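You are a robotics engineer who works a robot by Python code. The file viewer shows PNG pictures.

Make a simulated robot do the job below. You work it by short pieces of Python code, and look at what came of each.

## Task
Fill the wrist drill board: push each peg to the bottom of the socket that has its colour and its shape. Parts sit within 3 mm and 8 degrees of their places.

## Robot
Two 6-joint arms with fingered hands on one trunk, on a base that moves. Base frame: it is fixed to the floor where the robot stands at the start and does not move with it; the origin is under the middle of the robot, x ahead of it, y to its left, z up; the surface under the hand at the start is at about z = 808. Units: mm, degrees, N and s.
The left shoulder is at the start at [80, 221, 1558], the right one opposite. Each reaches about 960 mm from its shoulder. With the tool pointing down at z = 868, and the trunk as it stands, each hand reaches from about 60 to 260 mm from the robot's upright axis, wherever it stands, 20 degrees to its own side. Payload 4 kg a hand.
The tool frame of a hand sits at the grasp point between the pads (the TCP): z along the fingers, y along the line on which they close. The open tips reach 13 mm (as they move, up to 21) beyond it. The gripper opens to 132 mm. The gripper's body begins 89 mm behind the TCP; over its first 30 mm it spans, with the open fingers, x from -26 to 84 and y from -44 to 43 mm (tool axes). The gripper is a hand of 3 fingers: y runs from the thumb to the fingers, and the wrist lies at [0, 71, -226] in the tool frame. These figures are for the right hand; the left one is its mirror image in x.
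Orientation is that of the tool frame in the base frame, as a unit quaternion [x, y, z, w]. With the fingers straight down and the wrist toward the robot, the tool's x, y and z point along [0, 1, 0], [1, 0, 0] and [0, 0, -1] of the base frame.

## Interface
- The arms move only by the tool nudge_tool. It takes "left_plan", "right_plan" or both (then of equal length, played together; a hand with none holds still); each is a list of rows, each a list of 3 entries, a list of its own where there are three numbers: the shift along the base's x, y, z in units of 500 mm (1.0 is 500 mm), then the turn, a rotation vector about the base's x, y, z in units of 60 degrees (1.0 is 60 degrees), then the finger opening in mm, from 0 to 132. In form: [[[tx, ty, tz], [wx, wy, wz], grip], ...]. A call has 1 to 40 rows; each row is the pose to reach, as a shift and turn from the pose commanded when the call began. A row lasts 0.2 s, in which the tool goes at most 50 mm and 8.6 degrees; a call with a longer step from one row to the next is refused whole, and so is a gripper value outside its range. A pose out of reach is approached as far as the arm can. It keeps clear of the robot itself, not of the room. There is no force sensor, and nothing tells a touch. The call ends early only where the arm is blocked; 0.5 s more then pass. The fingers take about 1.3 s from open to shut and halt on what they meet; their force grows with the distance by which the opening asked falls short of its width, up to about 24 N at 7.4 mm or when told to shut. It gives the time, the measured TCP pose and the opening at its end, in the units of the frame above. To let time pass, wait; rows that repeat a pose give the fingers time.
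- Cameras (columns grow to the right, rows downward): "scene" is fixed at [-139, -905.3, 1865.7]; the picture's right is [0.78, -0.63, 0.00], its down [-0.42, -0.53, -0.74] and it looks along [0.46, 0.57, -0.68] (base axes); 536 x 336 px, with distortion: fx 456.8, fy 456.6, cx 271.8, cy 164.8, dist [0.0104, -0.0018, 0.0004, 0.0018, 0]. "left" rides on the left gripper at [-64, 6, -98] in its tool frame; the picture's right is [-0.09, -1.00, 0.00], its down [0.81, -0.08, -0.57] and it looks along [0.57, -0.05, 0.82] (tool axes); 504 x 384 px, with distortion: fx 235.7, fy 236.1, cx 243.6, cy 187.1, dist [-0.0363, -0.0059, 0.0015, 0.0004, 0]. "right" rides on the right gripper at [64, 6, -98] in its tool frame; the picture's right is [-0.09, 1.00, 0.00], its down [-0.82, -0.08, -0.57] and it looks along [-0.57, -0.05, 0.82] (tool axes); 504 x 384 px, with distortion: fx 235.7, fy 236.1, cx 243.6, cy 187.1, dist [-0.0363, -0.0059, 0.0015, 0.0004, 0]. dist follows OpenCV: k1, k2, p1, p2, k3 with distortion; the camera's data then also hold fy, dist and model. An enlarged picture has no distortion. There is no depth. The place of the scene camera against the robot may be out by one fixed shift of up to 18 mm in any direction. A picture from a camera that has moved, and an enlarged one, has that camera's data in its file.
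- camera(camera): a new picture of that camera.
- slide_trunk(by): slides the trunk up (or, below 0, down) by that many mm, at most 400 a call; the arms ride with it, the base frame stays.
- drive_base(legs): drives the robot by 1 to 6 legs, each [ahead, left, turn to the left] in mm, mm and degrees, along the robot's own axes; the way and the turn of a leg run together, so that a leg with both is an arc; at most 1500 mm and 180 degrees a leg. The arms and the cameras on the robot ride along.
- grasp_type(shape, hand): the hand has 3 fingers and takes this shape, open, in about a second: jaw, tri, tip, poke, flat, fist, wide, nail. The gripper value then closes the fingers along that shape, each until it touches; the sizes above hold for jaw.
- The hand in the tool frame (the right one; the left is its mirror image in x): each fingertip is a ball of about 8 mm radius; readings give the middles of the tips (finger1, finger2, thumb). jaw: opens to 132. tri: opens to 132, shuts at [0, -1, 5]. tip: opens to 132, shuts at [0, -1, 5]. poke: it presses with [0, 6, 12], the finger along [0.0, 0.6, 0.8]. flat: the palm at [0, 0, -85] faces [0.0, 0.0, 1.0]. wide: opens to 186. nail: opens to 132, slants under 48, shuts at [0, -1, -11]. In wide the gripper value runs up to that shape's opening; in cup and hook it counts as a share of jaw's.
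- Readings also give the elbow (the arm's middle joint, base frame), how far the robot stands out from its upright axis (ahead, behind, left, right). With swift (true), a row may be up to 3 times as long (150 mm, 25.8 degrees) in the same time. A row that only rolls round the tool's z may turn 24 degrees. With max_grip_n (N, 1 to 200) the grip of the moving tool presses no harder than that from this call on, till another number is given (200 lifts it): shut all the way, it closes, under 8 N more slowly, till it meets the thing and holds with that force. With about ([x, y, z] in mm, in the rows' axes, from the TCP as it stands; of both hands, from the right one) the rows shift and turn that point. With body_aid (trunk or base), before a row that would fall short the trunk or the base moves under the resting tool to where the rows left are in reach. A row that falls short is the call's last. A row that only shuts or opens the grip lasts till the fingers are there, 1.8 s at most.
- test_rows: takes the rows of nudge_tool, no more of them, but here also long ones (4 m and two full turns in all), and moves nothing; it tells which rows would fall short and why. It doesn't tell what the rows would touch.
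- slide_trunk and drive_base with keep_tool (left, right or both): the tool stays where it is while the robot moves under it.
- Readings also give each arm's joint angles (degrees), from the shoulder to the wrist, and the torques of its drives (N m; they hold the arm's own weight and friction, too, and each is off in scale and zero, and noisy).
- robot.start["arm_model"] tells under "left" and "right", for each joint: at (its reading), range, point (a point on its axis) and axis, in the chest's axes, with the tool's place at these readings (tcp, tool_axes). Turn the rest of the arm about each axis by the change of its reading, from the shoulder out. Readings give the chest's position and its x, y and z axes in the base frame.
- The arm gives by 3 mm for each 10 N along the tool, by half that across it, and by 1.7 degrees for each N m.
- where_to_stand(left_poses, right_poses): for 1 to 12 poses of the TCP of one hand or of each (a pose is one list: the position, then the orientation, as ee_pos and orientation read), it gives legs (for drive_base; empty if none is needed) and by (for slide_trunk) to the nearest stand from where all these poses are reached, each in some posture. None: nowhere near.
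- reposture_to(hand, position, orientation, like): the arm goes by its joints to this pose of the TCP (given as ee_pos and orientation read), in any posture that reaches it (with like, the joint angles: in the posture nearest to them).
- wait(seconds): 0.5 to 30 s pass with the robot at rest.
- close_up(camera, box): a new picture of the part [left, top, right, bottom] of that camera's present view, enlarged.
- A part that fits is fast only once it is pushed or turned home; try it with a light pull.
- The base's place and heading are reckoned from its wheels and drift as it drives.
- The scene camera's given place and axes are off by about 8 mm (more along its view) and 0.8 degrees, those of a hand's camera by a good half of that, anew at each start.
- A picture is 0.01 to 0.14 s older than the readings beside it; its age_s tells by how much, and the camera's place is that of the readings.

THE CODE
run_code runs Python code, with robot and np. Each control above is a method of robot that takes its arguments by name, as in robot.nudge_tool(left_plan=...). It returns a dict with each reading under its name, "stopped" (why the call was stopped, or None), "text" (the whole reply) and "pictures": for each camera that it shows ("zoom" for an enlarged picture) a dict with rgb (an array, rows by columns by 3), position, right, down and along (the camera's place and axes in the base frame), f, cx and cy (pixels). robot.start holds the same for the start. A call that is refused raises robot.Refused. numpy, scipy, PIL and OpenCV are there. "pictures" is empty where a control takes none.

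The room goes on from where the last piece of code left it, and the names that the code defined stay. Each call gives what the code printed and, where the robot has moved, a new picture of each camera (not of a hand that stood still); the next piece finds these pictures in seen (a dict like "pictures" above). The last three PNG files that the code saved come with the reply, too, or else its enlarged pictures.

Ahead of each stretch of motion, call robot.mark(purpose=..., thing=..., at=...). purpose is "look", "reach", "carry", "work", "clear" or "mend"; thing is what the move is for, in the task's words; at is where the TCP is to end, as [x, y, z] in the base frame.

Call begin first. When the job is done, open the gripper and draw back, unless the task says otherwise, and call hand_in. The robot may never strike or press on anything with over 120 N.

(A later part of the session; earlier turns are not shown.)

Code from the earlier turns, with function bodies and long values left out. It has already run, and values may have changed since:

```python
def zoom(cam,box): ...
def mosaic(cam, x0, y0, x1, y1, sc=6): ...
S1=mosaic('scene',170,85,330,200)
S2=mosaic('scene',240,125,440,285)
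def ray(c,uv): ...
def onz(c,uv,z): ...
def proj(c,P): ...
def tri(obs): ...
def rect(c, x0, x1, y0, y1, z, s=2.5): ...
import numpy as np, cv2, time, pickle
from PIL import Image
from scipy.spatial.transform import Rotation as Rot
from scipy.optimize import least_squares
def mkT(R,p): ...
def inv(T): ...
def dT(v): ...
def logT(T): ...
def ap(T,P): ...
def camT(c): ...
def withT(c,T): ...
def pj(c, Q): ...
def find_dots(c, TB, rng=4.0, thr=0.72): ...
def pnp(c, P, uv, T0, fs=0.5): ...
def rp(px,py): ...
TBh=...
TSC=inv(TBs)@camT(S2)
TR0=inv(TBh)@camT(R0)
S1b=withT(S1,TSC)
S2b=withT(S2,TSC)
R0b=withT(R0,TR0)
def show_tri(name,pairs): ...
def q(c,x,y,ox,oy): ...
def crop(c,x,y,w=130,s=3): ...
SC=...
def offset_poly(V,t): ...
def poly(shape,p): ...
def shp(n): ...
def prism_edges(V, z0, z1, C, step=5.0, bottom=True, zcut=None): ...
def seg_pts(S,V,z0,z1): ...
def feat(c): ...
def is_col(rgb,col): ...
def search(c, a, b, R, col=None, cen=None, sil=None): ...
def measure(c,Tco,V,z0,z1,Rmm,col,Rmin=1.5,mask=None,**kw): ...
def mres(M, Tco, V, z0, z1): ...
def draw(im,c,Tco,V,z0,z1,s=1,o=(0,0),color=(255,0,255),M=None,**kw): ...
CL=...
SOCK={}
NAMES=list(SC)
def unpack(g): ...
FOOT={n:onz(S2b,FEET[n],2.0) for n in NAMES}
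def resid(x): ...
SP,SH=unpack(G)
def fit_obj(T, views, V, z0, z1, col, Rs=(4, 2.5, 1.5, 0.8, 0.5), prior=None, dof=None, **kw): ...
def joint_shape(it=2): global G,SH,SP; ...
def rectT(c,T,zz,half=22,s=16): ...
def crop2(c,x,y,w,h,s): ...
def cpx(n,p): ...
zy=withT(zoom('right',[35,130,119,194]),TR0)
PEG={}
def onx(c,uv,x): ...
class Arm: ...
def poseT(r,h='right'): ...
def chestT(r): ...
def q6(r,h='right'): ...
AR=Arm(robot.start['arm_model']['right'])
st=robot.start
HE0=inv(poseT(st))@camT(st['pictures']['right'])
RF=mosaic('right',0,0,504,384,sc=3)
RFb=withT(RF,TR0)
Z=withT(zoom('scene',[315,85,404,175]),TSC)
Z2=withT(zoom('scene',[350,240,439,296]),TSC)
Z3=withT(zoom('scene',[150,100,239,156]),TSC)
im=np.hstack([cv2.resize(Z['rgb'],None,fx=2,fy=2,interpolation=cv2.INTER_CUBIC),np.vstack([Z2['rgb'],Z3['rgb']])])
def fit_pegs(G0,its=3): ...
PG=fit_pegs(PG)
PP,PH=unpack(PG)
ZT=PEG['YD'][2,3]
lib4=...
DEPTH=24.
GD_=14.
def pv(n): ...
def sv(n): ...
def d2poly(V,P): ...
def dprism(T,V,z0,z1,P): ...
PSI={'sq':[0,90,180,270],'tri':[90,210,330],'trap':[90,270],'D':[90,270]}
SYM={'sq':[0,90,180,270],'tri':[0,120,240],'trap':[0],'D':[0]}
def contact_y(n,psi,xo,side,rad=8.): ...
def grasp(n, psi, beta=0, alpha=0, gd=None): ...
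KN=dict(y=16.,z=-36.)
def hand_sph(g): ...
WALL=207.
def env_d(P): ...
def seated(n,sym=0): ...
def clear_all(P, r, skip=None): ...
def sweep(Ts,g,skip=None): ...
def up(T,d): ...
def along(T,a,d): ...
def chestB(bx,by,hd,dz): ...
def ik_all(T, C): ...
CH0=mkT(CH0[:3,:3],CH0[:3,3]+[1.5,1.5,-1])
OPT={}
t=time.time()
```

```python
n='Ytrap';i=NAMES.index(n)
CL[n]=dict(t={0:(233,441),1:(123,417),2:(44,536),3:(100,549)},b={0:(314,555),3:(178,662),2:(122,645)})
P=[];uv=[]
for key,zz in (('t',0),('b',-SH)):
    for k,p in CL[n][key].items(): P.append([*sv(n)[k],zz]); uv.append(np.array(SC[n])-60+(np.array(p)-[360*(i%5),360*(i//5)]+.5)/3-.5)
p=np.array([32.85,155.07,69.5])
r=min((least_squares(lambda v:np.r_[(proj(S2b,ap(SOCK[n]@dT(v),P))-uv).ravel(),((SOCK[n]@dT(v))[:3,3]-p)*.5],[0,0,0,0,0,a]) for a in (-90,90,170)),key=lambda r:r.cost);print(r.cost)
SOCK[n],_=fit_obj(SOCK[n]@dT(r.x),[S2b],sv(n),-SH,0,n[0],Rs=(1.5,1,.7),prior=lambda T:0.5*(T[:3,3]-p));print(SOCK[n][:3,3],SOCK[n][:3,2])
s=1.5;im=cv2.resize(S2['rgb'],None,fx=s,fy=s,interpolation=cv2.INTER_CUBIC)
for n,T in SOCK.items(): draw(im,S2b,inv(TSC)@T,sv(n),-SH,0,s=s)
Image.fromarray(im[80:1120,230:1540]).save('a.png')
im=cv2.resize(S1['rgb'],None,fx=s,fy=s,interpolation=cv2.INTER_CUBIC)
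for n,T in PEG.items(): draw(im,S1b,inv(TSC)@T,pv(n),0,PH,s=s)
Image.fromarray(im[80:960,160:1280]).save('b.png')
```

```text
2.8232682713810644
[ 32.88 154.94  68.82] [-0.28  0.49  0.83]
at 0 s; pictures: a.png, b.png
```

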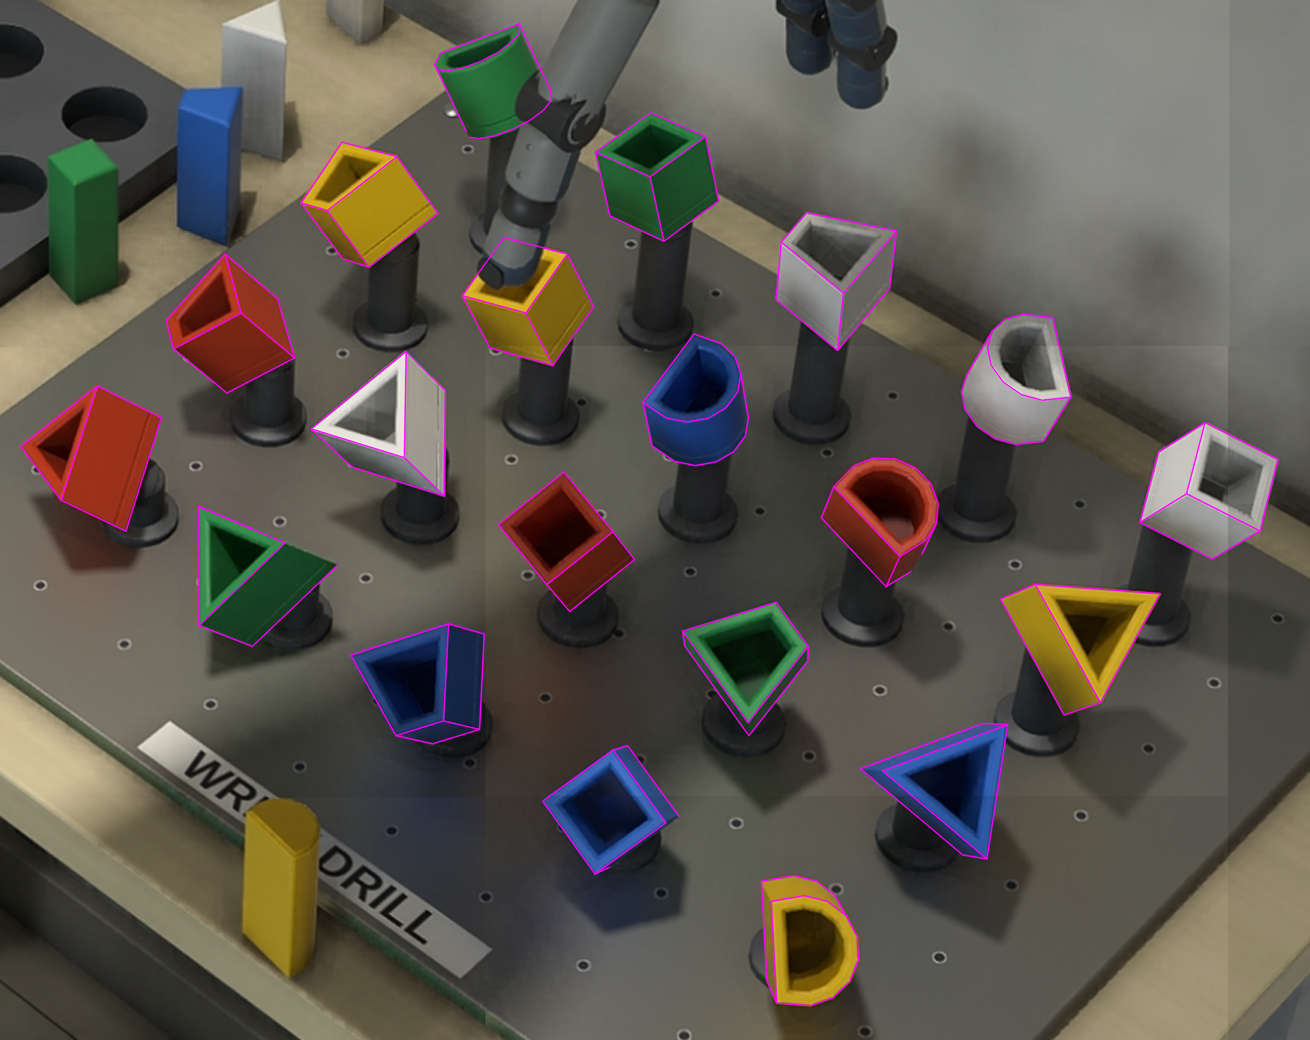

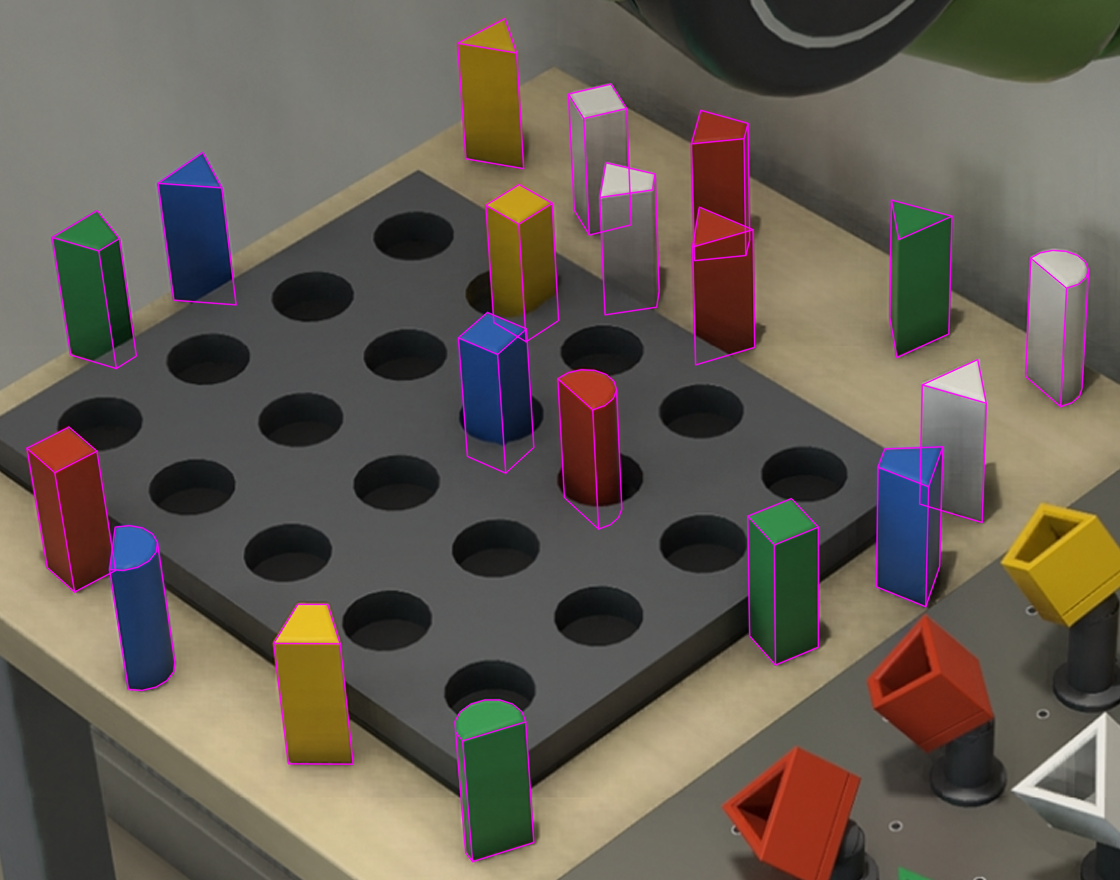

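```python
def upd_opts(n):
    for l in OPT[n]:
        l['Tp']=PEG[n]@l['G']; l['Ti']=seated(n,l['sym'])@l['G']; S=hand_sph(l['o'])
        l['envi']=min((env_d(ap(along(l['Ti'],SOCK[n][:3,2],d),S[:,:3]))-S[:,3]).min() for d in (0,45))
upd_opts('Ytrap')
ALL=[l for n in OPT for l in OPT[n] if l['cp']['env']>3 and l['envi']>5]
print(len(ALL),{n:sum(l['n']==n for l in ALL) for n in OPT})
TP=np.array([l['Tp'] for l in ALL]);TI=np.array([l['Ti'] for l in ALL])
TP2=np.array([up(l['Tp'],60) for l in ALL]);TI2=np.array([along(l['Ti'],SOCK[l['n']][:3,2],40) for l in ALL])
pen=np.array([abs(l['beta'])*0.1+abs(l['alpha'])*0.2 for l in ALL]); nm=np.array([l['n'] for l in ALL])
def evalC(C):
    q,m=ik_all(np.concatenate([TP,TP2,TI,TI2]),C); N=len(ALL); q=q.reshape(4,N,2,6);m=m.reshape(4,N,2)
    mp=np.minimum(m[0],m[1]);mi=np.minimum(m[2],m[3])
    mp=np.where(np.abs(q[0]-q[1]).max(-1)<60,mp,-20);mi=np.where(np.abs(q[2]-q[3]).max(-1)<60,mi,-20)
    return q,mp,mi
q,mp,mi=evalC(chestB(-579.8,328.3,-7.2,0))
qq,_=ik_all((inv(TBh)@poseT(st))[None],chestB(-579.8,328.3,-7.2,0));print(qq,q6(st))
t=time.time();res=[]
for bx in (-520,-470,-420,-370):
  for by in (330,400,470):
    for dz in (0,-80,-160):
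        q,mp,mi=evalC(chestB(bx,by,-7.2,dz)); m=np.minimum(mp.max(1),mi.max(1))
        sc={n:(np.minimum(m,8)-pen)[nm==n].max() for n in OPT}
        res.append((sum(sc.values()),bx,by,dz,{k:round(v) for k,v in sc.items() if v<4}))
for r in sorted(res,key=lambda r:-r[0])[:14]: print(r)
print(time.time()-t)
```

```text
1333 {'Ytri': 36, 'Wsq': 64, 'Rtrap': 10, 'Wtrap': 8, 'Rtri': 60, 'Gtri': 21, 'WD': 0, 'Wtri': 60, 'Btrap': 22, 'Gsq': 136, 'GD': 15, 'Ytrap': 24, 'BD': 24, 'Rsq': 240, 'Gtrap': 24, 'Btri': 81, 'Ysq': 220, 'Bsq': 240, 'RD': 24, 'YD': 24}
[[[   1.76   52.99   17.41   -1.36 -110.74   -1.69]
  [   1.76   52.99   17.41  178.64  110.74  178.32]]] [   1.7   47.7   28.3   -1.2 -115.8   -1.9]
Traceback (most recent call last):
  File "code19", line 23, in <module>
    sc={n:(np.minimum(m,8)-pen)[nm==n].max() for n in OPT}
          ~~~~~~~~~~~~~~~~~~~~~~~~~~~~~~~~^^
ValueError: zero-size array to reduction operation maximum which has no identity
at 0 s; pictures: none, as the robot has not moved
```

```python
lib4=lib4.replace("""    xo=12*np.cos(np.radians(beta)); yf=contact_y(n,psi,xo,1); yt=contact_y(n,psi,0,-1)
    c=(yf+yt)/2; T=mkT(R,c*y+[0,0,PH-(GD_ if gd is None else gd)])""","""    xo=12*np.cos(np.radians(beta)); lat=0
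    if shp(n)=='D' and psi in (0,180): lat=2.0 if psi==0 else -2.0
    yf=(contact_y(n,psi,lat+xo,1)+contact_y(n,psi,lat-xo,1))/2; yt=contact_y(n,psi,lat,-1)
    c=(yf+yt)/2; T=mkT(R,c*y+lat*np.array([-y[1],y[0],0])+[0,0,PH-(GD_ if gd is None else gd)])""").replace("yo=contact_y(n,psi,xo,1,12.)","yo=max(contact_y(n,psi,lat+xo,1,12.),contact_y(n,psi,lat-xo,1,12.))")
open('lib4.py','w').write(lib4);exec(lib4)
def mkopts(n,psi,betas,alphas):
    L=[]
    for beta in betas:
        for alpha in alphas:
            Gt,w,o=grasp(n,psi,beta,alpha); Tp=PEG[n]@Gt; cp=sweep([up(Tp,d) for d in (0,10,20,35,50)],o,n)
            for sym in SYM[shp(n)]: L.append(dict(n=n,psi=psi,beta=beta,alpha=alpha,sym=sym,G=Gt,w=w,o=o,cp=cp))
    return L
for n in PEG:
    if shp(n)=='D':
        for psi in (0,180): OPT[n]+=mkopts(n,psi,[0,-10,10,-15,15,-20,20],[0])
        upd_opts(n)
print([(l['psi'],l['beta'],round(l['cp']['env']),round(l['envi'])) for l in OPT['WD'] if l['alpha']==0])
def rebuild():
    global ALL,TP,TI,TP2,TI2,pen,nm
    ALL=[l for n in OPT for l in OPT[n] if l['cp']['env']>3 and l['envi']>5]
    TP=np.array([l['Tp'] for l in ALL]);TI=np.array([l['Ti'] for l in ALL])
    TP2=np.array([up(l['Tp'],60) for l in ALL]);TI2=np.array([along(l['Ti'],SOCK[l['n']][:3,2],40) for l in ALL])
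    pen=np.array([abs(l['beta'])*0.1+abs(l['alpha'])*0.25+(1.5 if shp(l['n'])=='D' and l['psi'] in(0,180) else 0) for l in ALL]); nm=np.array([l['n'] for l in ALL])
rebuild()
t=time.time();res=[]
for bx in (-520,-470,-420,-370):
  for by in (330,400,470):
    for dz in (0,-80,-160):
        q,mp,mi=evalC(chestB(bx,by,-7.2,dz)); m=np.minimum(mp.max(1),mi.max(1))
        sc={n:(np.minimum(m,8)-pen)[nm==n].max() for n in OPT}
        res.append((round(sum(sc.values())),bx,by,dz,{k:round(v) for k,v in sc.items() if v<5}))
for r in sorted(res,key=lambda r:-r[0])[:14]: print(r)
print(time.time()-t)
```

```text
[(90, 0, -96, 57), (90, -10, -105, 73), (90, 10, -88, 30), (270, 0, -13, -27), (270, -10, -10, -35), (270, 10, -18, -3), (270, -20, -8, -45), (270, 20, -22, 28), (0, 0, -54, -42), (0, -10, -71, -14), (0, 10, -34, -46), (0, -15, -79, 1), (0, 15, -24, -40), (0, -20, -89, 15), (0, 20, -13, -46), (180, 0, -41, 39), (180, -10, -2, 25), (180, 10, -80, 55), (180, -15, 8, 18), (180, 15, -99, 64), (180, -20, 9, 12), (180, 20, -118, 72)]
(111, -420, 400, -80, {'GD': -1, 'Ytrap': -10, 'Gtrap': -5})
(110, -420, 330, -80, {'Rtrap': 1, 'GD': 1, 'Ytrap': -11, 'Gtrap': -3})
(107, -370, 400, 0, {'WD': -33, 'Ytrap': 4})
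(105, -370, 330, 0, {'Ytri': -30, 'Ytrap': 3})
(104, -370, 330, -80, {'Gtri': 3, 'WD': 2, 'GD': -1, 'Ytrap': -11, 'Gtrap': -6})
(103, -370, 400, -80, {'Gtri': 3, 'WD': 3, 'GD': -3, 'Ytrap': -10, 'Gtrap': -7})
(102, -370, 470, 0, {'Wsq': 4, 'WD': -33, 'Ytrap': 4})
(83, -470, 470, -80, {'Wsq': 5, 'WD': -33, 'GD': 1, 'Ytrap': -7, 'Gtrap': -1})
(80, -470, 400, -80, {'Rtrap': 5, 'WD': -33, 'GD': 1, 'Ytrap': -9, 'Gtrap': -1})
(76, -420, 470, 0, {'Wsq': -22, 'WD': -33, 'Ytrap': 4})
(74, -420, 470, -80, {'WD': -33, 'GD': 2, 'Ytrap': -8, 'Gtrap': -5})
(69, -470, 330, -160, {'Rtrap': -3, 'Gtri': 2, 'WD': 4, 'GD': -8, 'Ytrap': -22, 'Gtrap': -9})
(68, -470, 400, -160, {'Rtrap': 0, 'Wtrap': 5, 'Gtri': 2, 'WD': 5, 'GD': -11, 'Ytrap': -22, 'Gtrap': -11})
(66, -370, 470, -80, {'Wtrap': 4, 'WD': -33, 'Btrap': 2, 'GD': 2, 'Ytrap': -8, 'Gtrap': -6})
29.152239322662354
at 0 s; pictures: none, as the robot has not moved
```

```python
def table(C):
    q,mp,mi=evalC(C); m=np.minimum(mp.max(1),mi.max(1))
    return {n:round((np.minimum(m,10)-pen)[nm==n].max()) for n in OPT}
print('start',table(chestB(-579.8,328.3,-7.2,0)))
print('start-60',table(chestB(-579.8,328.3,-7.2,-60)))
for bx,by in ((-400,370),(-380,370),(-400,330)):
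    for dz in (0,-40,-80): print(bx,by,dz,{k:v for k,v in table(chestB(bx,by,-7.2,dz)).items() if v<9})
t=time.time()
for l in ALL:
    a=SOCK[l['n']][:3,2]
    l['ci']=sweep([along(l['Ti'],a,d) for d in (0,20,40)],l['o'],l['n'])
print(time.time()-t)
for n in OPT:
    print(n,sorted({(k) for l in ALL if l['n']==n for k,v in l['ci'].items() if v<8 and k!='env'}),end='; ')
```

```text
start {'Ytri': -30, 'Wsq': -30, 'Rtrap': -30, 'Wtrap': -30, 'Rtri': -30, 'Gtri': -31, 'WD': -33, 'Wtri': -30, 'Btrap': 9, 'Gsq': 10, 'GD': -6, 'Ytrap': 4, 'BD': 10, 'Rsq': 10, 'Gtrap': -30, 'Btri': -30, 'Ysq': -30, 'Bsq': 10, 'RD': 10, 'YD': 10}
start-60 {'Ytri': -30, 'Wsq': -30, 'Rtrap': -30, 'Wtrap': -30, 'Rtri': -30, 'Gtri': -31, 'WD': -33, 'Wtri': 9, 'Btrap': 10, 'Gsq': 10, 'GD': 7, 'Ytrap': 1, 'BD': 10, 'Rsq': 10, 'Gtrap': 0, 'Btri': -30, 'Ysq': 6, 'Bsq': 10, 'RD': 10, 'YD': 10}
-400 370 0 {'Ytri': -30, 'Wtrap': 8, 'Gtri': 7, 'WD': -33, 'GD': 8, 'Ytrap': 3, 'Gtrap': 7}
-400 370 -40 {'WD': 7, 'GD': 5, 'Ytrap': -4, 'Gtrap': 0}
-400 370 -80 {'Gtri': 5, 'WD': 7, 'Btrap': 8, 'GD': -1, 'Ytrap': -10, 'BD': 8, 'Gtrap': -6}
-380 370 0 {'WD': 1, 'GD': 7, 'Ytrap': 3, 'Gtrap': 7}
-380 370 -40 {'Gtri': 8, 'WD': 7, 'GD': 5, 'Ytrap': -4, 'BD': 8, 'Gtrap': 0}
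-380 370 -80 {'Gtri': 3, 'WD': 4, 'Btrap': 8, 'GD': -2, 'Ytrap': -10, 'BD': 8, 'Gtrap': -6}
-400 330 0 {'Ytri': -30, 'Rtrap': 7, 'Wtrap': -30, 'Gtri': 7, 'WD': 5, 'GD': 8, 'Ytrap': 3, 'Gtrap': 7}
-400 330 -40 {'Ytri': 7, 'Rtrap': 7, 'WD': 7, 'GD': 6, 'Ytrap': -4, 'Gtrap': 2}
-400 330 -80 {'Gtri': 5, 'WD': 5, 'Btrap': 8, 'GD': 0, 'Ytrap': -11, 'BD': 8, 'Gtrap': -4}
12.399121761322021
Ytri []; Wsq []; Rtrap []; Wtrap []; Rtri ['pGD']; Gtri []; WD []; Wtri []; Btrap ['pYD']; Gsq []; GD []; Ytrap []; BD []; Rsq ['sBtrap']; Gtrap ['iYD']; Btri []; Ysq []; Bsq []; RD []; YD [];
at 0 s; pictures: none, as the robot has not moved
```

```python
np.set_printoptions(precision=1)
def detail(n,C,top=5):
    q,mp,mi=evalC(C); m=np.minimum(mp.max(1),mi.max(1)); idx=[i for i in np.argsort(-(np.minimum(m,12)-pen)) if nm[i]==n][:top]
    for i in idx:
        l=ALL[i];a=mp[i].argmax();b=mi[i].argmax()
        print(n,l['psi'],l['beta'],l['alpha'],l['sym'],'m %.0f %.0f'%(mp[i,a],mi[i,b]),q[0,i,a],q[2,i,b],'env %.0f %.0f'%(l['cp']['env'],l['envi']))
Cs=chestB(-579.8,328.3,-7.2,0);Cw=chestB(-390,350,-7.2,0)
for n in ('YD','Ytrap','GD'): detail(n,Cs,4)
print()
for n in ('Ytrap','GD','Gtrap'): detail(n,Cw,4)
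detail('WD',chestB(-390,350,-7.2,-40),4)
print([(l['psi'],l['beta'],l['alpha'],round(l['cp']['env']),round(l['envi'])) for l in OPT['GD'] if l['beta']==0])
```

```text
YD 270 0 0 0 m 12 38 [ 16.2 -12.3  91.   15.1 -40.7 156.5] [ 50.9  12.8  48.1 -98.3  46.6 -48. ] env 31 35
YD 270 -10 0 0 m 20 13 [ 23.7 -10.2  88.5  30.6 -46.9 145.9] [ 53.9  23.5  23.5  96.9 -55.3 116.8] env 31 33
YD 180 0 0 0 m 26 42 [  1.9  -3.5  82.5 -40.6 -80.9 -83.7] [ 44.   17.7  52.5  12.5 -66.9 -99.5] env 32 25
YD 270 0 7 0 m 18 34 [ 17.8 -15.7  92.   23.3 -32.7 148.3] [ 50.5   8.5  52.3  89.8 -41.8 126.2] env 34 33
Ytrap 270 0 -7 0 m 6 14 [-38.2   2.   77.7   8.7 -47.6 164.2] [-26.   39.5  24.  -16.2 -87.6  38.4] env 14 68
Ytrap 270 20 0 0 m 5 10 [-50.1  -2.7  79.3 154.4  37.7   7.8] [-17.5  32.6  41.8  -1.9 -95.8  17.3] env 17 70
Ytrap 270 20 7 0 m 6 8 [-49.5  -6.4  81.3 152.   29.    9.7] [-16.7  45.1  18.4  -0.2 -91.6  16.9] env 20 61
Ytrap 270 20 -7 0 m 5 14 [-50.5   1.5  75.8 155.8  45.4   6.8] [-18.3  25.9  52.5  -3.8 -93.1  17.7] env 14 68
GD 90 -10 7 0 m -3 18 [ -41.    14.5   58.   -32.  -108.5  -29.4] [-18.2  38.3  32.5  -3.4 -36.2 151.2] env 13 52
GD 90 0 7 0 m -5 14 [ -37.1   18.7   52.5  -28.1 -109.3  -37.5] [-21.4  35.3  35.1 -17.5 -33.4 158.1] env 15 62
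GD 90 10 7 0 m -6 14 [ -33.6   24.8   42.3  -24.3 -108.6  -44.3] [-24.4  34.1  33.5 145.   30.1 -11.4] env 13 74
GD 90 10 0 0 m -4 -20 [ -31.2   19.1   53.2  -21.2 -107.6  -46.9] [ -25.7   58.5    0.   -47.   -31.1 -177.1] env 15 63

Ytrap 270 20 -7 0 m 22 6 [ -78.   -17.4   93.9  -36.6  -58.6 -143.4] [ -21.    -6.6   94.6   -3.2 -102.8   19.8] env 14 68
Ytrap 270 10 -7 0 m 15 3 [ -69.2  -20.3   97.9  -24.2  -50.7 -152.8] [ -27.1   -3.9   90.3   -9.2 -105.5   29.8] env 14 68
Ytrap 270 0 -7 0 m 3 0 [ -59.1  -21.9   99.6   -7.   -45.3 -167.4] [ -32.2   -0.1   83.6  -14.3 -108.4   38.9] env 14 68
Ytrap 270 20 0 0 m 26 -0 [ -80.9  -20.8   95.2  -43.7  -53.5 -136.1] [ -19.5   -2.4   90.8   -1.3 -109.8   18.9] env 17 70
GD 180 15 0 0 m 24 13 [-63.1 -17.9  94.2 -42.3 -83.6 -99.1] [-19.2   8.1  80.8   9.1 -96.9  64.2] env 22 26
GD 180 20 0 0 m 20 16 [ -64.   -14.9   90.7  -42.9  -87.7 -101.4] [-17.9   5.2  84.4  10.7 -94.5  60. ] env 21 30
GD 180 10 0 0 m 29 11 [-62.1 -20.9  97.1 -41.9 -79.1 -96.7] [-20.3  11.1  76.6   7.7 -99.1  68.2] env 22 25
GD 180 0 0 0 m 26 7 [-59.4 -26.6 101.4 -41.8 -68.7 -91.4] [ -21.9   17.8   65.8    5.6 -102.2   75.3] env 22 13
Gtrap 90 -10 -7 0 m 35 10 [-60.   25.3  44.6  34.5 -53.5 127. ] [ 42.5  -7.4  92.    6.1 -99.2 -34.9] env 18 55
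Gtrap 270 -20 -7 0 m 10 30 [-76.7  29.7  35.2 -28.2 -91.4 -10.2] [ 62.2   1.6  66.7  73.3 -79.8 113.1] env 14 52
Gtrap 270 -10 -7 0 m 9 38 [-72.7  33.3  30.9 -21.8 -91.3 -18.5] [ 59.8  -5.1  78.4  69.2 -71.6 114.2] env 14 54
Gtrap 90 0 -7 0 m 34 6 [-63.8  19.3  54.7  24.6 -48.8 132.6] [  47.7   -3.2   85.6   11.  -103.1  -44.7] env 20 55
WD 180 -15 0 0 m 13 13 [-32.8  25.6  49.5 -39.  -92.2 -42.1] [ 33.2  32.3  44.1  54.8 -96.8  94.1] env 8 18
WD 180 -20 0 0 m 15 12 [-34.2  22.8  52.9 -41.6 -91.  -38.4] [ 33.1  39.7  29.6  54.4 -96.3  91.5] env 9 12
[(90, 0, 0, 17, 52), (90, 0, -7, 19, 41), (90, 0, 7, 15, 62), (270, 0, 0, 17, -5), (270, 0, -7, 15, 19), (270, 0, 7, 20, -28), (0, 0, 0, 18, 67), (180, 0, 0, 22, 13)]
at 0 s; pictures: none, as the robot has not moved
```

```python
lib5=r'''
from scipy.interpolate import BSpline
def sstep(x): x=np.clip(x,0,1); return x*x*(3-2*x)
def rv(R): return Rot.from_matrix(R).as_rotvec()
def rm(v): return Rot.from_rotvec(v).as_matrix()
def chest_now():
    r=ST['r']; R,p,_,_=AR.fk(q6(r)); return ST['TB']@inv(mkT(R[0],p[0]))   # chest in board frame
def pos_ik(q,p):
    q=q.copy()
    for _ in range(25):
        R,pp,P,A=AR.fk(q); e=p-pp; J=np.cross(A[:,:3],pp[:,None]-P[:,:3]).transpose(0,2,1)
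        dq=np.degrees(np.linalg.solve(J.transpose(0,2,1)@J+100*np.eye(3),np.einsum('nij,ni->nj',J,e)[...,None])[...,0]); q[:,:3]+=np.clip(dq,-10,10)
    return q
def obstacles(skip=()):
    o=[('s'+n,SOCK[n],sv(n),-SH,0) for n in SOCK]
    o+=[(('i' if n in DONE else 'p')+n,DONE[n] if n in DONE else PEG[n],pv(n),0,PH) for n in PEG]
    return [x for x in o if x[0] not in skip]
def path_clear(Ts,gs,held=None,skip=(),hskip=()):
    # per-sample least clearance and its name
    S=np.stack([hand_sph(g) for g in gs]); P=np.einsum('nij,nkj->nki',Ts[:,:3,:3],S[...,:3])+Ts[:,None,:3,3]; r=S[...,3]; nh=P.shape[1]
    if held is not None:
        V=pv(held[0]); V=np.r_[V,(V+np.roll(V,1,0))/2]; Q=ap(held[1],np.concatenate([np.c_[V,np.full(len(V),z)] for z in (0,12,24,36)]))
        P=np.concatenate([P,np.einsum('nij,kj->nki',Ts[:,:3,:3],Q)+Ts[:,None,:3,3]],1); r=np.concatenate([r,np.zeros((len(Ts),len(Q)))],1)
    e=env_d(P)-r; o={'env':e[:,:nh].min(1)}
    if held is not None: o['henv']=e[:,nh:].min(1)
    for k,T,V,z0,z1 in obstacles(skip):
        near=np.linalg.norm(P-ap(T,[0,0,(z0+z1)/2]),axis=-1)-r<75
        if not near.any(): continue
        d=np.full(r.shape,50.); d[near]=dprism(T,V,z0,z1,P[near])-r[near]; o[k]=d[:,:nh].min(1)
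        if held is not None and k not in hskip: o['h'+k]=d[:,nh:].min(1)
    return o
def curve(p0,a0,d0,p1,a1,d1,h,N=90,side=None):
    u=p0+a0*d0; v=p1+a1*d1; L=np.linalg.norm(v-u); k=min(0.22*L+8,45)
    c1=u+a0*k*0.6; c2=v+a1*k*0.6
    m1=c1+(c2-c1)*0.22; m2=c1+(c2-c1)*0.78
    for m in (m1,m2):
        m[2]=max(m[2],h)
        if side is not None: m+=side
    cp=np.array([u,c1,m1,m2,c2,v]); b=BSpline([0,0,0,0,.33,.67,1,1,1,1],cp,3)(np.linspace(0,1,400))
    pts=np.r_[[p0],b,[p1]]; s=np.r_[0,np.cumsum(np.linalg.norm(np.diff(pts,axis=0),axis=1)+1e-9)]; t=np.linspace(0,s[-1],N)
    return np.stack([np.interp(t,s,pts[:,i]) for i in range(3)],1),t,s[-1]
def plan(T0,q0,T1,q1,C,a0,d0,a1,d1,g0,g1,held=None,skip=(),hskip=(),want=14,hs=None,verbose=True,sides=(0,-30,-60)):
    iC=inv(C); best=None
    for h in (hs if hs is not None else [0,100,125,150,170,190,210,240]):
      for sd in sides:
        P,t,L=curve(T0[:3,3],a0,d0,T1[:3,3],a1,d1,h,side=np.array([sd,0,0.])); u=np.clip((t-d0)/(L-d0-d1),0,1); s=0.55*u+0.45*sstep(u); N=len(P)
        qa=AR.ik(iC@along(T0,a0,d0),q0)[0][0]; qb=AR.ik(iC@along(T1,a1,d1),q1)[0][0]
        qj=pos_ik(qa+(qb-qa)*s[:,None],ap(iC,P)); Rj=C[:3,:3]@AR.fk(qj)[0]; Rj[u<=0]=T0[:3,:3]; Rj[u>=1]=T1[:3,:3]
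        Rg=rm(s[:,None]*rv(T1[:3,:3]@T0[:3,:3].T))@T0[:3,:3]; D=rv(Rg@Rj.transpose(0,2,1))
        if np.linalg.norm(D,axis=1).max()>1.9: lams=[0]
        else: lams=[1,.75,.5,.25,0]
        gs=g0+(g1-g0)*sstep(u*1.3)
        for lam in lams:
            Ts=np.tile(np.eye(4),(N,1,1)); Ts[:,:3,:3]=rm(lam*D)@Rj; Ts[:,:3,3]=P
            q,e=AR.ik(iC@Ts,qj); mg=AR.margin(q); mg[:,2]-=6; mg=mg.min(1); m0=min(mg[0],mg[-1],7)
            ang=np.degrees(np.linalg.norm(rv(Ts[1:,:3,:3]@Ts[:-1,:3,:3].transpose(0,2,1)),axis=1))
            dq=np.abs(np.diff(q,axis=0)); smooth=(dq.max(1)<3.5*ang+0.35*L/N+1).all()
            okk=e.max()<1.5 and mg.min()>=m0-2 and smooth and np.abs(q[-1]-q1).max()<15
            if okk or lam==0: break
        cl=path_clear(Ts[::2],gs[::2],held,skip,hskip); uu=u[::2]; tt=t[::2]; viol=0; wn=None; low=(99,None)
        for k,d in cl.items():
            need=np.minimum(want,np.minimum(max(d[0],0)-1+0.3*np.maximum(tt-d0*0.8,0),max(d[-1],0)-1+0.3*np.maximum(L-tt-d1*0.8,0)))
            need=np.where((uu<=0)|(uu>=1),np.minimum(need,2),need)
            v=(need-d).max()
            if v>viol: viol=v;wn=k
            mid=d[(uu>0.02)&(uu<0.98)].min()
            if mid<low[0]: low=(round(mid,1),k)
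        cost=L+2.5*ang.sum()+40*viol+(0 if okk else 2000)
        if best is None or cost<best['cost']: best=dict(cost=cost,Ts=Ts,gs=gs,q=q,t=t,L=L,h=h,sd=sd,lam=lam,ok=okk,viol=viol,wn=wn,low=low,rot=ang.sum(),mg=mg.min(),d0=d0,d1=d1)
        if viol<=0 and okk: break
      if best['viol']<=0 and best['ok']: break
    b=best
    if verbose: print('plan L %.0f rot %.0f h %d sd %d lam %.2f ok %s margin %.0f viol %.1f %s low %s'%(b['L'],b['rot'],b['h'],b['sd'],b['lam'],b['ok'],b['mg'],b['viol'],b['wn'],b['low']),b['q'][0],b['q'][-1])
    return b
def timed(b,v0=12,v1=9,vmax=46,wmax=7.9):
    Ts=b['Ts'];t=b['t'];L=b['L']; ds=np.diff(t); ang=np.degrees(np.linalg.norm(rv(Ts[1:,:3,:3]@Ts[:-1,:3,:3].transpose(0,2,1)),axis=1)); tm=(t[1:]+t[:-1])/2
    v=np.minimum(vmax,np.minimum(np.sqrt(v0**2+2*9*tm),np.sqrt(v1**2+2*7*(L-tm))))
    v=np.minimum(v,ds/np.maximum(np.maximum(ang/wmax,np.abs(np.diff(b['q'],axis=0)).max(1)/14),1e-6))
    for i in range(1,len(v)): v[i]=min(v[i],np.sqrt(v[i-1]**2+2*10*ds[i]))
    for i in range(len(v)-2,-1,-1): v[i]=min(v[i],np.sqrt(v[i+1]**2+2*10*ds[i]))
    tau=np.r_[0,np.cumsum(ds/v)]; n=int(np.ceil(tau[-1])); x=np.interp(np.arange(1,n+1)*tau[-1]/n,tau,np.arange(len(Ts))); out=[]
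    for xi in x:
        i=min(int(xi),len(Ts)-2); f=xi-i
        out.append((mkT(rm(f*rv(Ts[i+1,:3,:3]@Ts[i,:3,:3].T))@Ts[i,:3,:3],Ts[i,:3,3]*(1-f)+Ts[i+1,:3,3]*f),b['gs'][i]*(1-f)+b['gs'][i+1]*f))
    return out
def to_rows(seq,T0):
    Rw=ST['TWB'][:3,:3]; rows=[]; prev=np.zeros(3)
    for T,g in seq:
        w=Rw@rv(T[:3,:3]@T0[:3,:3].T); a=np.linalg.norm(w)
        if a>1e-6:
            w2=w*(1-2*np.pi/a)
            if np.linalg.norm(w2-prev)<np.linalg.norm(w-prev): w=w2
        prev=w; rows.append([(Rw@(T[:3,3]-T0[:3,3])/500).tolist(),(np.degrees(w)/60).tolist(),float(np.clip(g,0,132))])
    return rows
def toolW(r):
    c=r['pictures'].get('right'); return poseT(r)
def go(seq,purpose,thing,T0=None,**kw):
    # seq of (tool pose in board frame, grip); T0 = board pose that the present commanded pose stands for
    T0=ST['TB'] if T0 is None else T0
    robot.mark(purpose=purpose,thing=thing,at=[float(x) for x in (ST['TWB']@seq[-1][0])[:3,3]])
    while seq:
        part,seq=seq[:40],seq[40:]; rows=to_rows(part,T0)
        r=robot.nudge_tool(right_plan=rows,**kw); T0=part[-1][0]
        ST['cmd']=mkT(rm(np.radians(np.array(rows[-1][1])*60))@ST['cmd'][:3,:3],ST['cmd'][:3,3]+np.array(rows[-1][0])*500); ST['g']=rows[-1][2]
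        if r['stopped']: print('STOPPED',r['stopped']); break
    after(r); return r
def after(r):
    ST['r']=r; ST['TW']=poseT(r); ST['TB']=inv(ST['TWB'])@ST['TW']; LOG.append({k:v for k,v in r.items() if k!='pictures'})
    print('t %.1f'%r['clock'],'lag(tool)',logT(inv(ST['cmd'])@ST['TW']),'open',r['right_opening'],'q',q6(r),'chest z',r['chest position'][2])
'''
open('lib5.py','w').write(lib5);exec(lib5)
DONE={};LOG=[];ST=dict(r=st,TWB=TBh.copy(),TW=poseT(st),TB=inv(TBh)@poseT(st),cmd=poseT(st),g=132.)
HE=HE0.copy()
CAL=[dict(TW=poseT(st),TWC=camT(st['pictures']['right']),TBC=TR0.copy(),stand=0,w=1.,q=q6(st))]
Z_=np.array([0,0,1.])
C=chest_now()
for psi in (270,180):
    Gt,w,o=grasp('YD',psi); T1=up(PEG['YD']@Gt,38); qq,mm=ik_all(T1[None],C); print(qq,mm)
    b=plan(ST['TB'],q6(st),T1,qq[0,0],C,Z_,0,Z_,5,132,o+6); seq=timed(b); print(len(seq))
    print(robot.test_rows(right_plan=to_rows(seq,ST['TB']))['text'])
```

```text
[[[  16.3  -14.5   99.1   14.3  -46.1  158.2]
  [  16.3  -14.5   99.1 -165.7   46.1  -21.8]]] [[13.8 -1.7]]
plan L 291 rot 234 h 0 sd -60 lam 0.00 ok False margin -13 viol 30.9 env low (np.float64(-25.2), 'env') [   1.7   47.7   28.3   -1.2 -115.8   -1.9] [ 16.3 -14.5  99.1  14.3 -46.  158.2]
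33
right hand would fall short: row 3, 4, 5, 6, 7, 8, 9, 10, 11, 12, 13, 14, 15, 16, 17, 18, 19, 20, 21, 22, 23, 24, 25, 26, 27, 28, 29, 30, 31, 32, 33 (row 3: joint 3 at its end (1 is at the shoulder); short by 10.0 mm and 4.0 degrees; another posture of the arm reaches the last pose; with body_aid the robot looks for a place from which the rows are in reach)
right fingertips at the last pose, as now bent (base frame): [[346.0, -311.0, 886.0], [347.0, -287.0, 886.0], [495.0, -301.0, 887.0]]
[[[  1.8  -5.7  91.2 -39.9 -85.5 -87.6]
  [  1.8  -5.7  91.2 140.1  85.5  92.4]]] [[29.5 23.9]]
plan L 277 rot 142 h 0 sd 0 lam 0.00 ok False margin -11 viol 31.0 env low (np.float64(-25.3), 'env') [   1.7   47.7   28.3   -1.2 -115.8   -1.9] [  1.8  -5.7  91.2 -39.9 -85.5 -87.6]
22
right hand would fall short: row 5, 6, 7, 8, 9, 10, 11, 12, 13, 14, 15, 16, 17, 18, 19, 20, 21, 22 (row 5: joint 3 at its end (1 is at the shoulder); short by 2.0 mm and 6.0 degrees; another posture of the arm reaches the last pose; with body_aid the robot looks for a place from which the rows are in reach)
right fingertips at the last pose, as now bent (base frame): [[408.0, -228.0, 886.0], [432.0, -228.0, 886.0], [418.0, -377.0, 887.0]]
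at 0 s; pictures: scene
```

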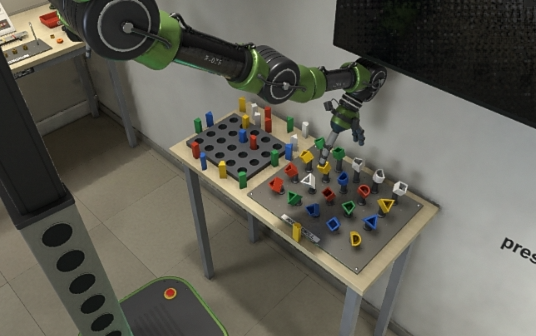

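```python
X_=np.array([1.,0,0])
PL={}
for psi in (270,180):
    Gt,w,o=grasp('YD',psi); T1=up(PEG['YD']@Gt,40); qq,mm=ik_all(T1[None],C)
    b=plan(ST['TB'],q6(st),T1,qq[0,0],C,-X_,0,Z_,3,132,o+6,hs=[0,150,170]); seq=timed(b); print(len(seq)); PL[psi]=(b,seq,Gt,w,o)
    print(robot.test_rows(right_plan=to_rows(seq,ST['TB']))['text'])
    for i in range(0,90,10): print(b['Ts'][i,:3,3],b['Ts'][i,:3,2]*10,b['q'][i],ap(b['Ts'][i],[0,71,-226]))
```

```text
plan L 256 rot 229 h 0 sd 0 lam 0.00 ok False margin -13 viol 21.6 env low (np.float64(-17.3), 'env') [   1.7   47.7   28.3   -1.2 -115.8   -1.9] [ 16.3 -14.6  99.5  14.2 -46.4 158.3]
32
right hand would fall short: row 4, 5, 6, 7, 8, 9, 10, 11, 12, 13, 14, 15, 16, 17, 18, 19, 20, 21, 22, 23, 24, 25, 26, 27, 28, 29, 30, 31, 32 (row 4: joint 3 at its end (1 is at the shoulder); short by 7.0 mm and 3.0 degrees; another posture of the arm reaches the last pose; with body_aid the robot looks for a place from which the rows are in reach)
right fingertips at the last pose, as now bent (base frame): [[346.0, -311.0, 888.0], [347.0, -287.0, 888.0], [495.0, -301.0, 889.0]]
[ 26.   11.1 178.4] [ -0.1  -0.  -10. ] [   1.7   47.7   28.3   -1.2 -115.8   -1.9] [ 97.9   2.8 404. ]
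[ -2.6   9.8 175.8] [-1.5 -1.  -9.8] [   0.7   57.     6.7    0.  -110.4   10.7] [ 98.8  13.5 389.8]
[-30.1   6.1 168.8] [-2.3 -2.5 -9.4] [  -0.6   61.2   -5.     1.6 -103.1   27.7] [ 83.   29.6 375.6]
[-57.1   1.6 160.1] [ 4.2 -4.7 -7.8] [ -1.8   3.1  93.7   3.5 -94.5  47.6] [-119.9   62.   380.4]
[-84.1  -3.  151.3] [ 3.1 -5.6 -7.7] [ -2.2  -1.   96.4   5.6 -85.1  69.4] [-146.9   67.3  368.6]
[-111.    -7.6  142.5] [ 1.7 -5.6 -8.1] [ -1.   -4.4  98.7   7.7 -75.6  91.7] [-170.1   61.6  361.2]
[-138.   -12.2  133.7] [ 0.4 -4.6 -8.8] [  2.3  -7.8 101.2   9.8 -66.3 113.2] [-195.4   45.1  356.3]
[-164.8  -16.8  124.6] [-0.1 -3.  -9.5] [  7.4 -11.6 103.6  11.6 -57.9 132.7] [-226.4   22.9  349.9]
[-188.4  -20.8  109.4] [-0.1 -1.2 -9.9] [ 13.1 -14.7 103.7  13.2 -51.  148.8] [-256.4    1.6  335.2]
plan L 257 rot 140 h 0 sd 0 lam 0.00 ok False margin -8 viol 20.0 env low (np.float64(-15.6), 'env') [   1.7   47.7   28.3   -1.2 -115.8   -1.9] [  1.8  -5.7  91.6 -39.9 -85.7 -87.8]
22
right hand would fall short: row 5, 6, 7, 8, 9, 10, 11, 12, 13, 14, 15, 16, 17, 18, 19, 20, 21, 22 (row 5: joint 3 at its end (1 is at the shoulder); short by 2.0 mm and 6.0 degrees; another posture of the arm reaches the last pose; with body_aid the robot looks for a place from which the rows are in reach)
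right fingertips at the last pose, as now bent (base frame): [[408.0, -228.0, 888.0], [432.0, -228.0, 888.0], [418.0, -377.0, 889.0]]
[ 26.   11.1 178.4] [ -0.1  -0.  -10. ] [   1.7   47.7   28.3   -1.2 -115.8   -1.9] [ 97.9   2.8 404. ]
[ -2.8   9.7 175.8] [-1.3  0.4 -9.9] [   2.1   54.6   11.9   -4.2 -113.5   -8.7] [ 97.5  -2.1 390.1]
[-30.5   5.9 168.8] [-2.   0.9 -9.7] [   2.8   57.6    2.5   -8.3 -110.3  -17.8] [ 84.7  -6.9 375.4]
[-57.7   1.1 160.1] [ 4.5  0.1 -8.9] [   3.4    7.2   90.8  -13.1 -106.6  -28.5] [-99.2  20.8 392.5]
[-84.9  -3.7 151.3] [ 4.3  0.4 -9. ] [   3.9    2.8   94.4  -18.4 -102.6  -40.2] [-127.8   22.7  382.8]
[-112.    -8.5  142.5] [ 3.9  0.6 -9.2] [  4.1  -0.8  97.  -23.8 -98.5 -52.2] [-151.5   25.9  373.6]
[-139.1  -13.2  133.8] [ 3.1  0.6 -9.5] [  4.   -3.9  98.6 -28.9 -94.5 -63.8] [-171.1   30.7  364.3]
[-166.1  -18.   124.6] [ 2.2  0.4 -9.7] [  3.6  -6.4  99.5 -33.6 -90.9 -74.2] [-187.7   36.6  354.1]
[-190.1  -22.2  109.5] [ 1.1  0.2 -9.9] [  2.9  -7.7  97.9 -37.5 -87.9 -82.9] [-196.7   42.4  337.3]
at 0 s; pictures: scene
```

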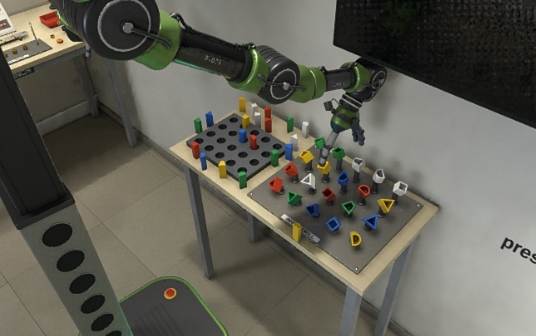

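```python
lib5=lib5.replace("qj=pos_ik(qa+(qb-qa)*s[:,None],ap(iC,P));","qj=qa+(qb-qa)*s[:,None];")
open('lib5.py','w').write(lib5);exec(lib5)
for psi in (270,180):
    Gt,w,o=grasp('YD',psi); T1=up(PEG['YD']@Gt,40); qq,mm=ik_all(T1[None],C)
    b=plan(ST['TB'],q6(st),T1,qq[0,0],C,-X_,0,Z_,3,132,o+6,hs=[0,150,170]); seq=timed(b); print(len(seq)); PL[psi]=(b,seq,Gt,w,o)
    print(robot.test_rows(right_plan=to_rows(seq,ST['TB']))['text'])
    for i in range(0,90,10): print(b['Ts'][i,:3,3],b['Ts'][i,:3,2]*10,b['q'][i],ap(b['Ts'][i],[0,71,-226]))
```

```text
plan L 256 rot 193 h 0 sd 0 lam 0.00 ok False margin -7 viol 11.9 env low (np.float64(-3.4), 'env') [   1.7   47.7   28.3   -1.2 -115.8   -1.9] [ 16.3 -14.6  99.5  14.2 -46.4 158.3]
26
right hand would fall short: row 1, 2, 3, 4, 5, 6, 7, 8, 9, 10, 11, 12, 13, 14, 15, 16, 17, 18, 19 (row 1: joint 5 at its end (1 is at the shoulder); short by 11.0 mm and 4.0 degrees; another posture of the arm reaches the last pose; with body_aid the robot looks for a place from which the rows are in reach)
right fingertips at the last pose, as now bent (base frame): [[346.0, -311.0, 888.0], [347.0, -287.0, 888.0], [495.0, -301.0, 889.0]]
[ 26.   11.1 178.4] [ -0.1  -0.  -10. ] [   1.7   47.7   28.3   -1.2 -115.8   -1.9] [ 97.9   2.8 404. ]
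[ -2.6   9.8 175.8] [ 0.7 -1.4 -9.9] [   0.9   32.5   56.2    1.3 -122.3   13. ] [ 48.8  18.8 406.9]
[-30.1   6.1 168.8] [ 1.2 -3.1 -9.4] [  -0.4   22.8   70.8    4.1 -118.7   33.6] [  0.1  37.4 401.6]
[-57.1   1.6 160.1] [ 0.9 -4.6 -8.8] [  -1.8   15.5   79.7    6.  -110.    57.1] [-41.9  54.  390.6]
[-84.1  -3.  151.3] [-0.  -5.5 -8.4] [ -2.4   9.9  85.1   6.5 -98.8  81.5] [-76.1  62.2 378.9]
[-111.    -7.6  142.5] [-1.2 -5.3 -8.4] [ -1.3   5.1  89.7   6.1 -87.3 104.9] [-107.8   57.3  370.3]
[-138.   -12.2  133.7] [-1.9 -4.1 -8.9] [  1.7  -0.2  94.8   6.  -76.6 125.8] [-145.1   40.5  364.6]
[-164.8  -16.8  124.6] [-1.7 -2.5 -9.5] [  6.7  -6.4 100.    7.1 -66.3 142.6] [-191.4   18.3  357.3]
[-188.4  -20.8  109.4] [-0.8 -0.9 -9.9] [ 12.7 -12.4 102.5  10.4 -55.6 153.6] [-240.2   -1.9  339.8]
plan L 257 rot 93 h 0 sd 0 lam 0.00 ok False margin -9 viol 11.9 env low (np.float64(-5.2), 'env') [   1.7   47.7   28.3   -1.2 -115.8   -1.9] [  1.8  -5.7  91.6 -39.9 -85.7 -87.8]
14
right hand would fall short: row 1, 2, 3, 4, 5, 6, 7, 8, 9, 10, 11, 12, 13, 14 (row 1: joint 5 at its end (1 is at the shoulder); short by 13.0 mm and 3.0 degrees; another posture of the arm reaches the last pose; with body_aid the robot looks for a place from which the rows are in reach)
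right fingertips at the last pose, as now bent (base frame): [[408.0, -228.0, 888.0], [432.0, -228.0, 888.0], [418.0, -377.0, 889.0]]
[ 26.   11.1 178.4] [ -0.1  -0.  -10. ] [   1.7   47.7   28.3   -1.2 -115.8   -1.9] [ 97.9   2.8 404. ]
[ -2.8   9.7 175.8] [  0.4   0.1 -10. ] [   2.1   35.1   51.4   -4.9 -123.1  -10. ] [ 58.    5.  404.7]
[-30.5   5.9 168.8] [ 1.   0.4 -9.9] [   2.7   26.7   64.7  -10.  -123.5  -21.2] [ 16.8   6.1 400.9]
[-57.7   1.1 160.1] [ 1.4  0.7 -9.9] [   3.3   19.6   74.4  -15.5 -120.6  -34.2] [-23.5   7.5 394.4]
[-84.9  -3.7 151.3] [ 1.6  1.  -9.8] [   3.8   13.4   81.8  -20.9 -115.7  -47.5] [-61.4  10.3 386.6]
[-112.    -8.5  142.5] [ 1.5  1.1 -9.8] [   4.1    7.9   87.5  -25.7 -109.6  -60.1] [-96.   15.1 377.7]
[-139.1  -13.2  133.8] [ 1.2  1.  -9.9] [   4.     2.9   91.8  -30.1 -103.2  -71.3] [-127.3   22.1  367.7]
[-166.1  -18.   124.6] [ 0.7  0.7 -9.9] [  3.6  -1.6  94.9 -34.1 -97.1 -80.5] [-156.    30.5  356.3]
[-190.1  -22.2  109.5] [  0.3   0.3 -10. ] [  2.9  -5.2  95.6 -37.5 -91.  -86.6] [-180.2   39.4  338.1]
at 0 s; pictures: scene
```

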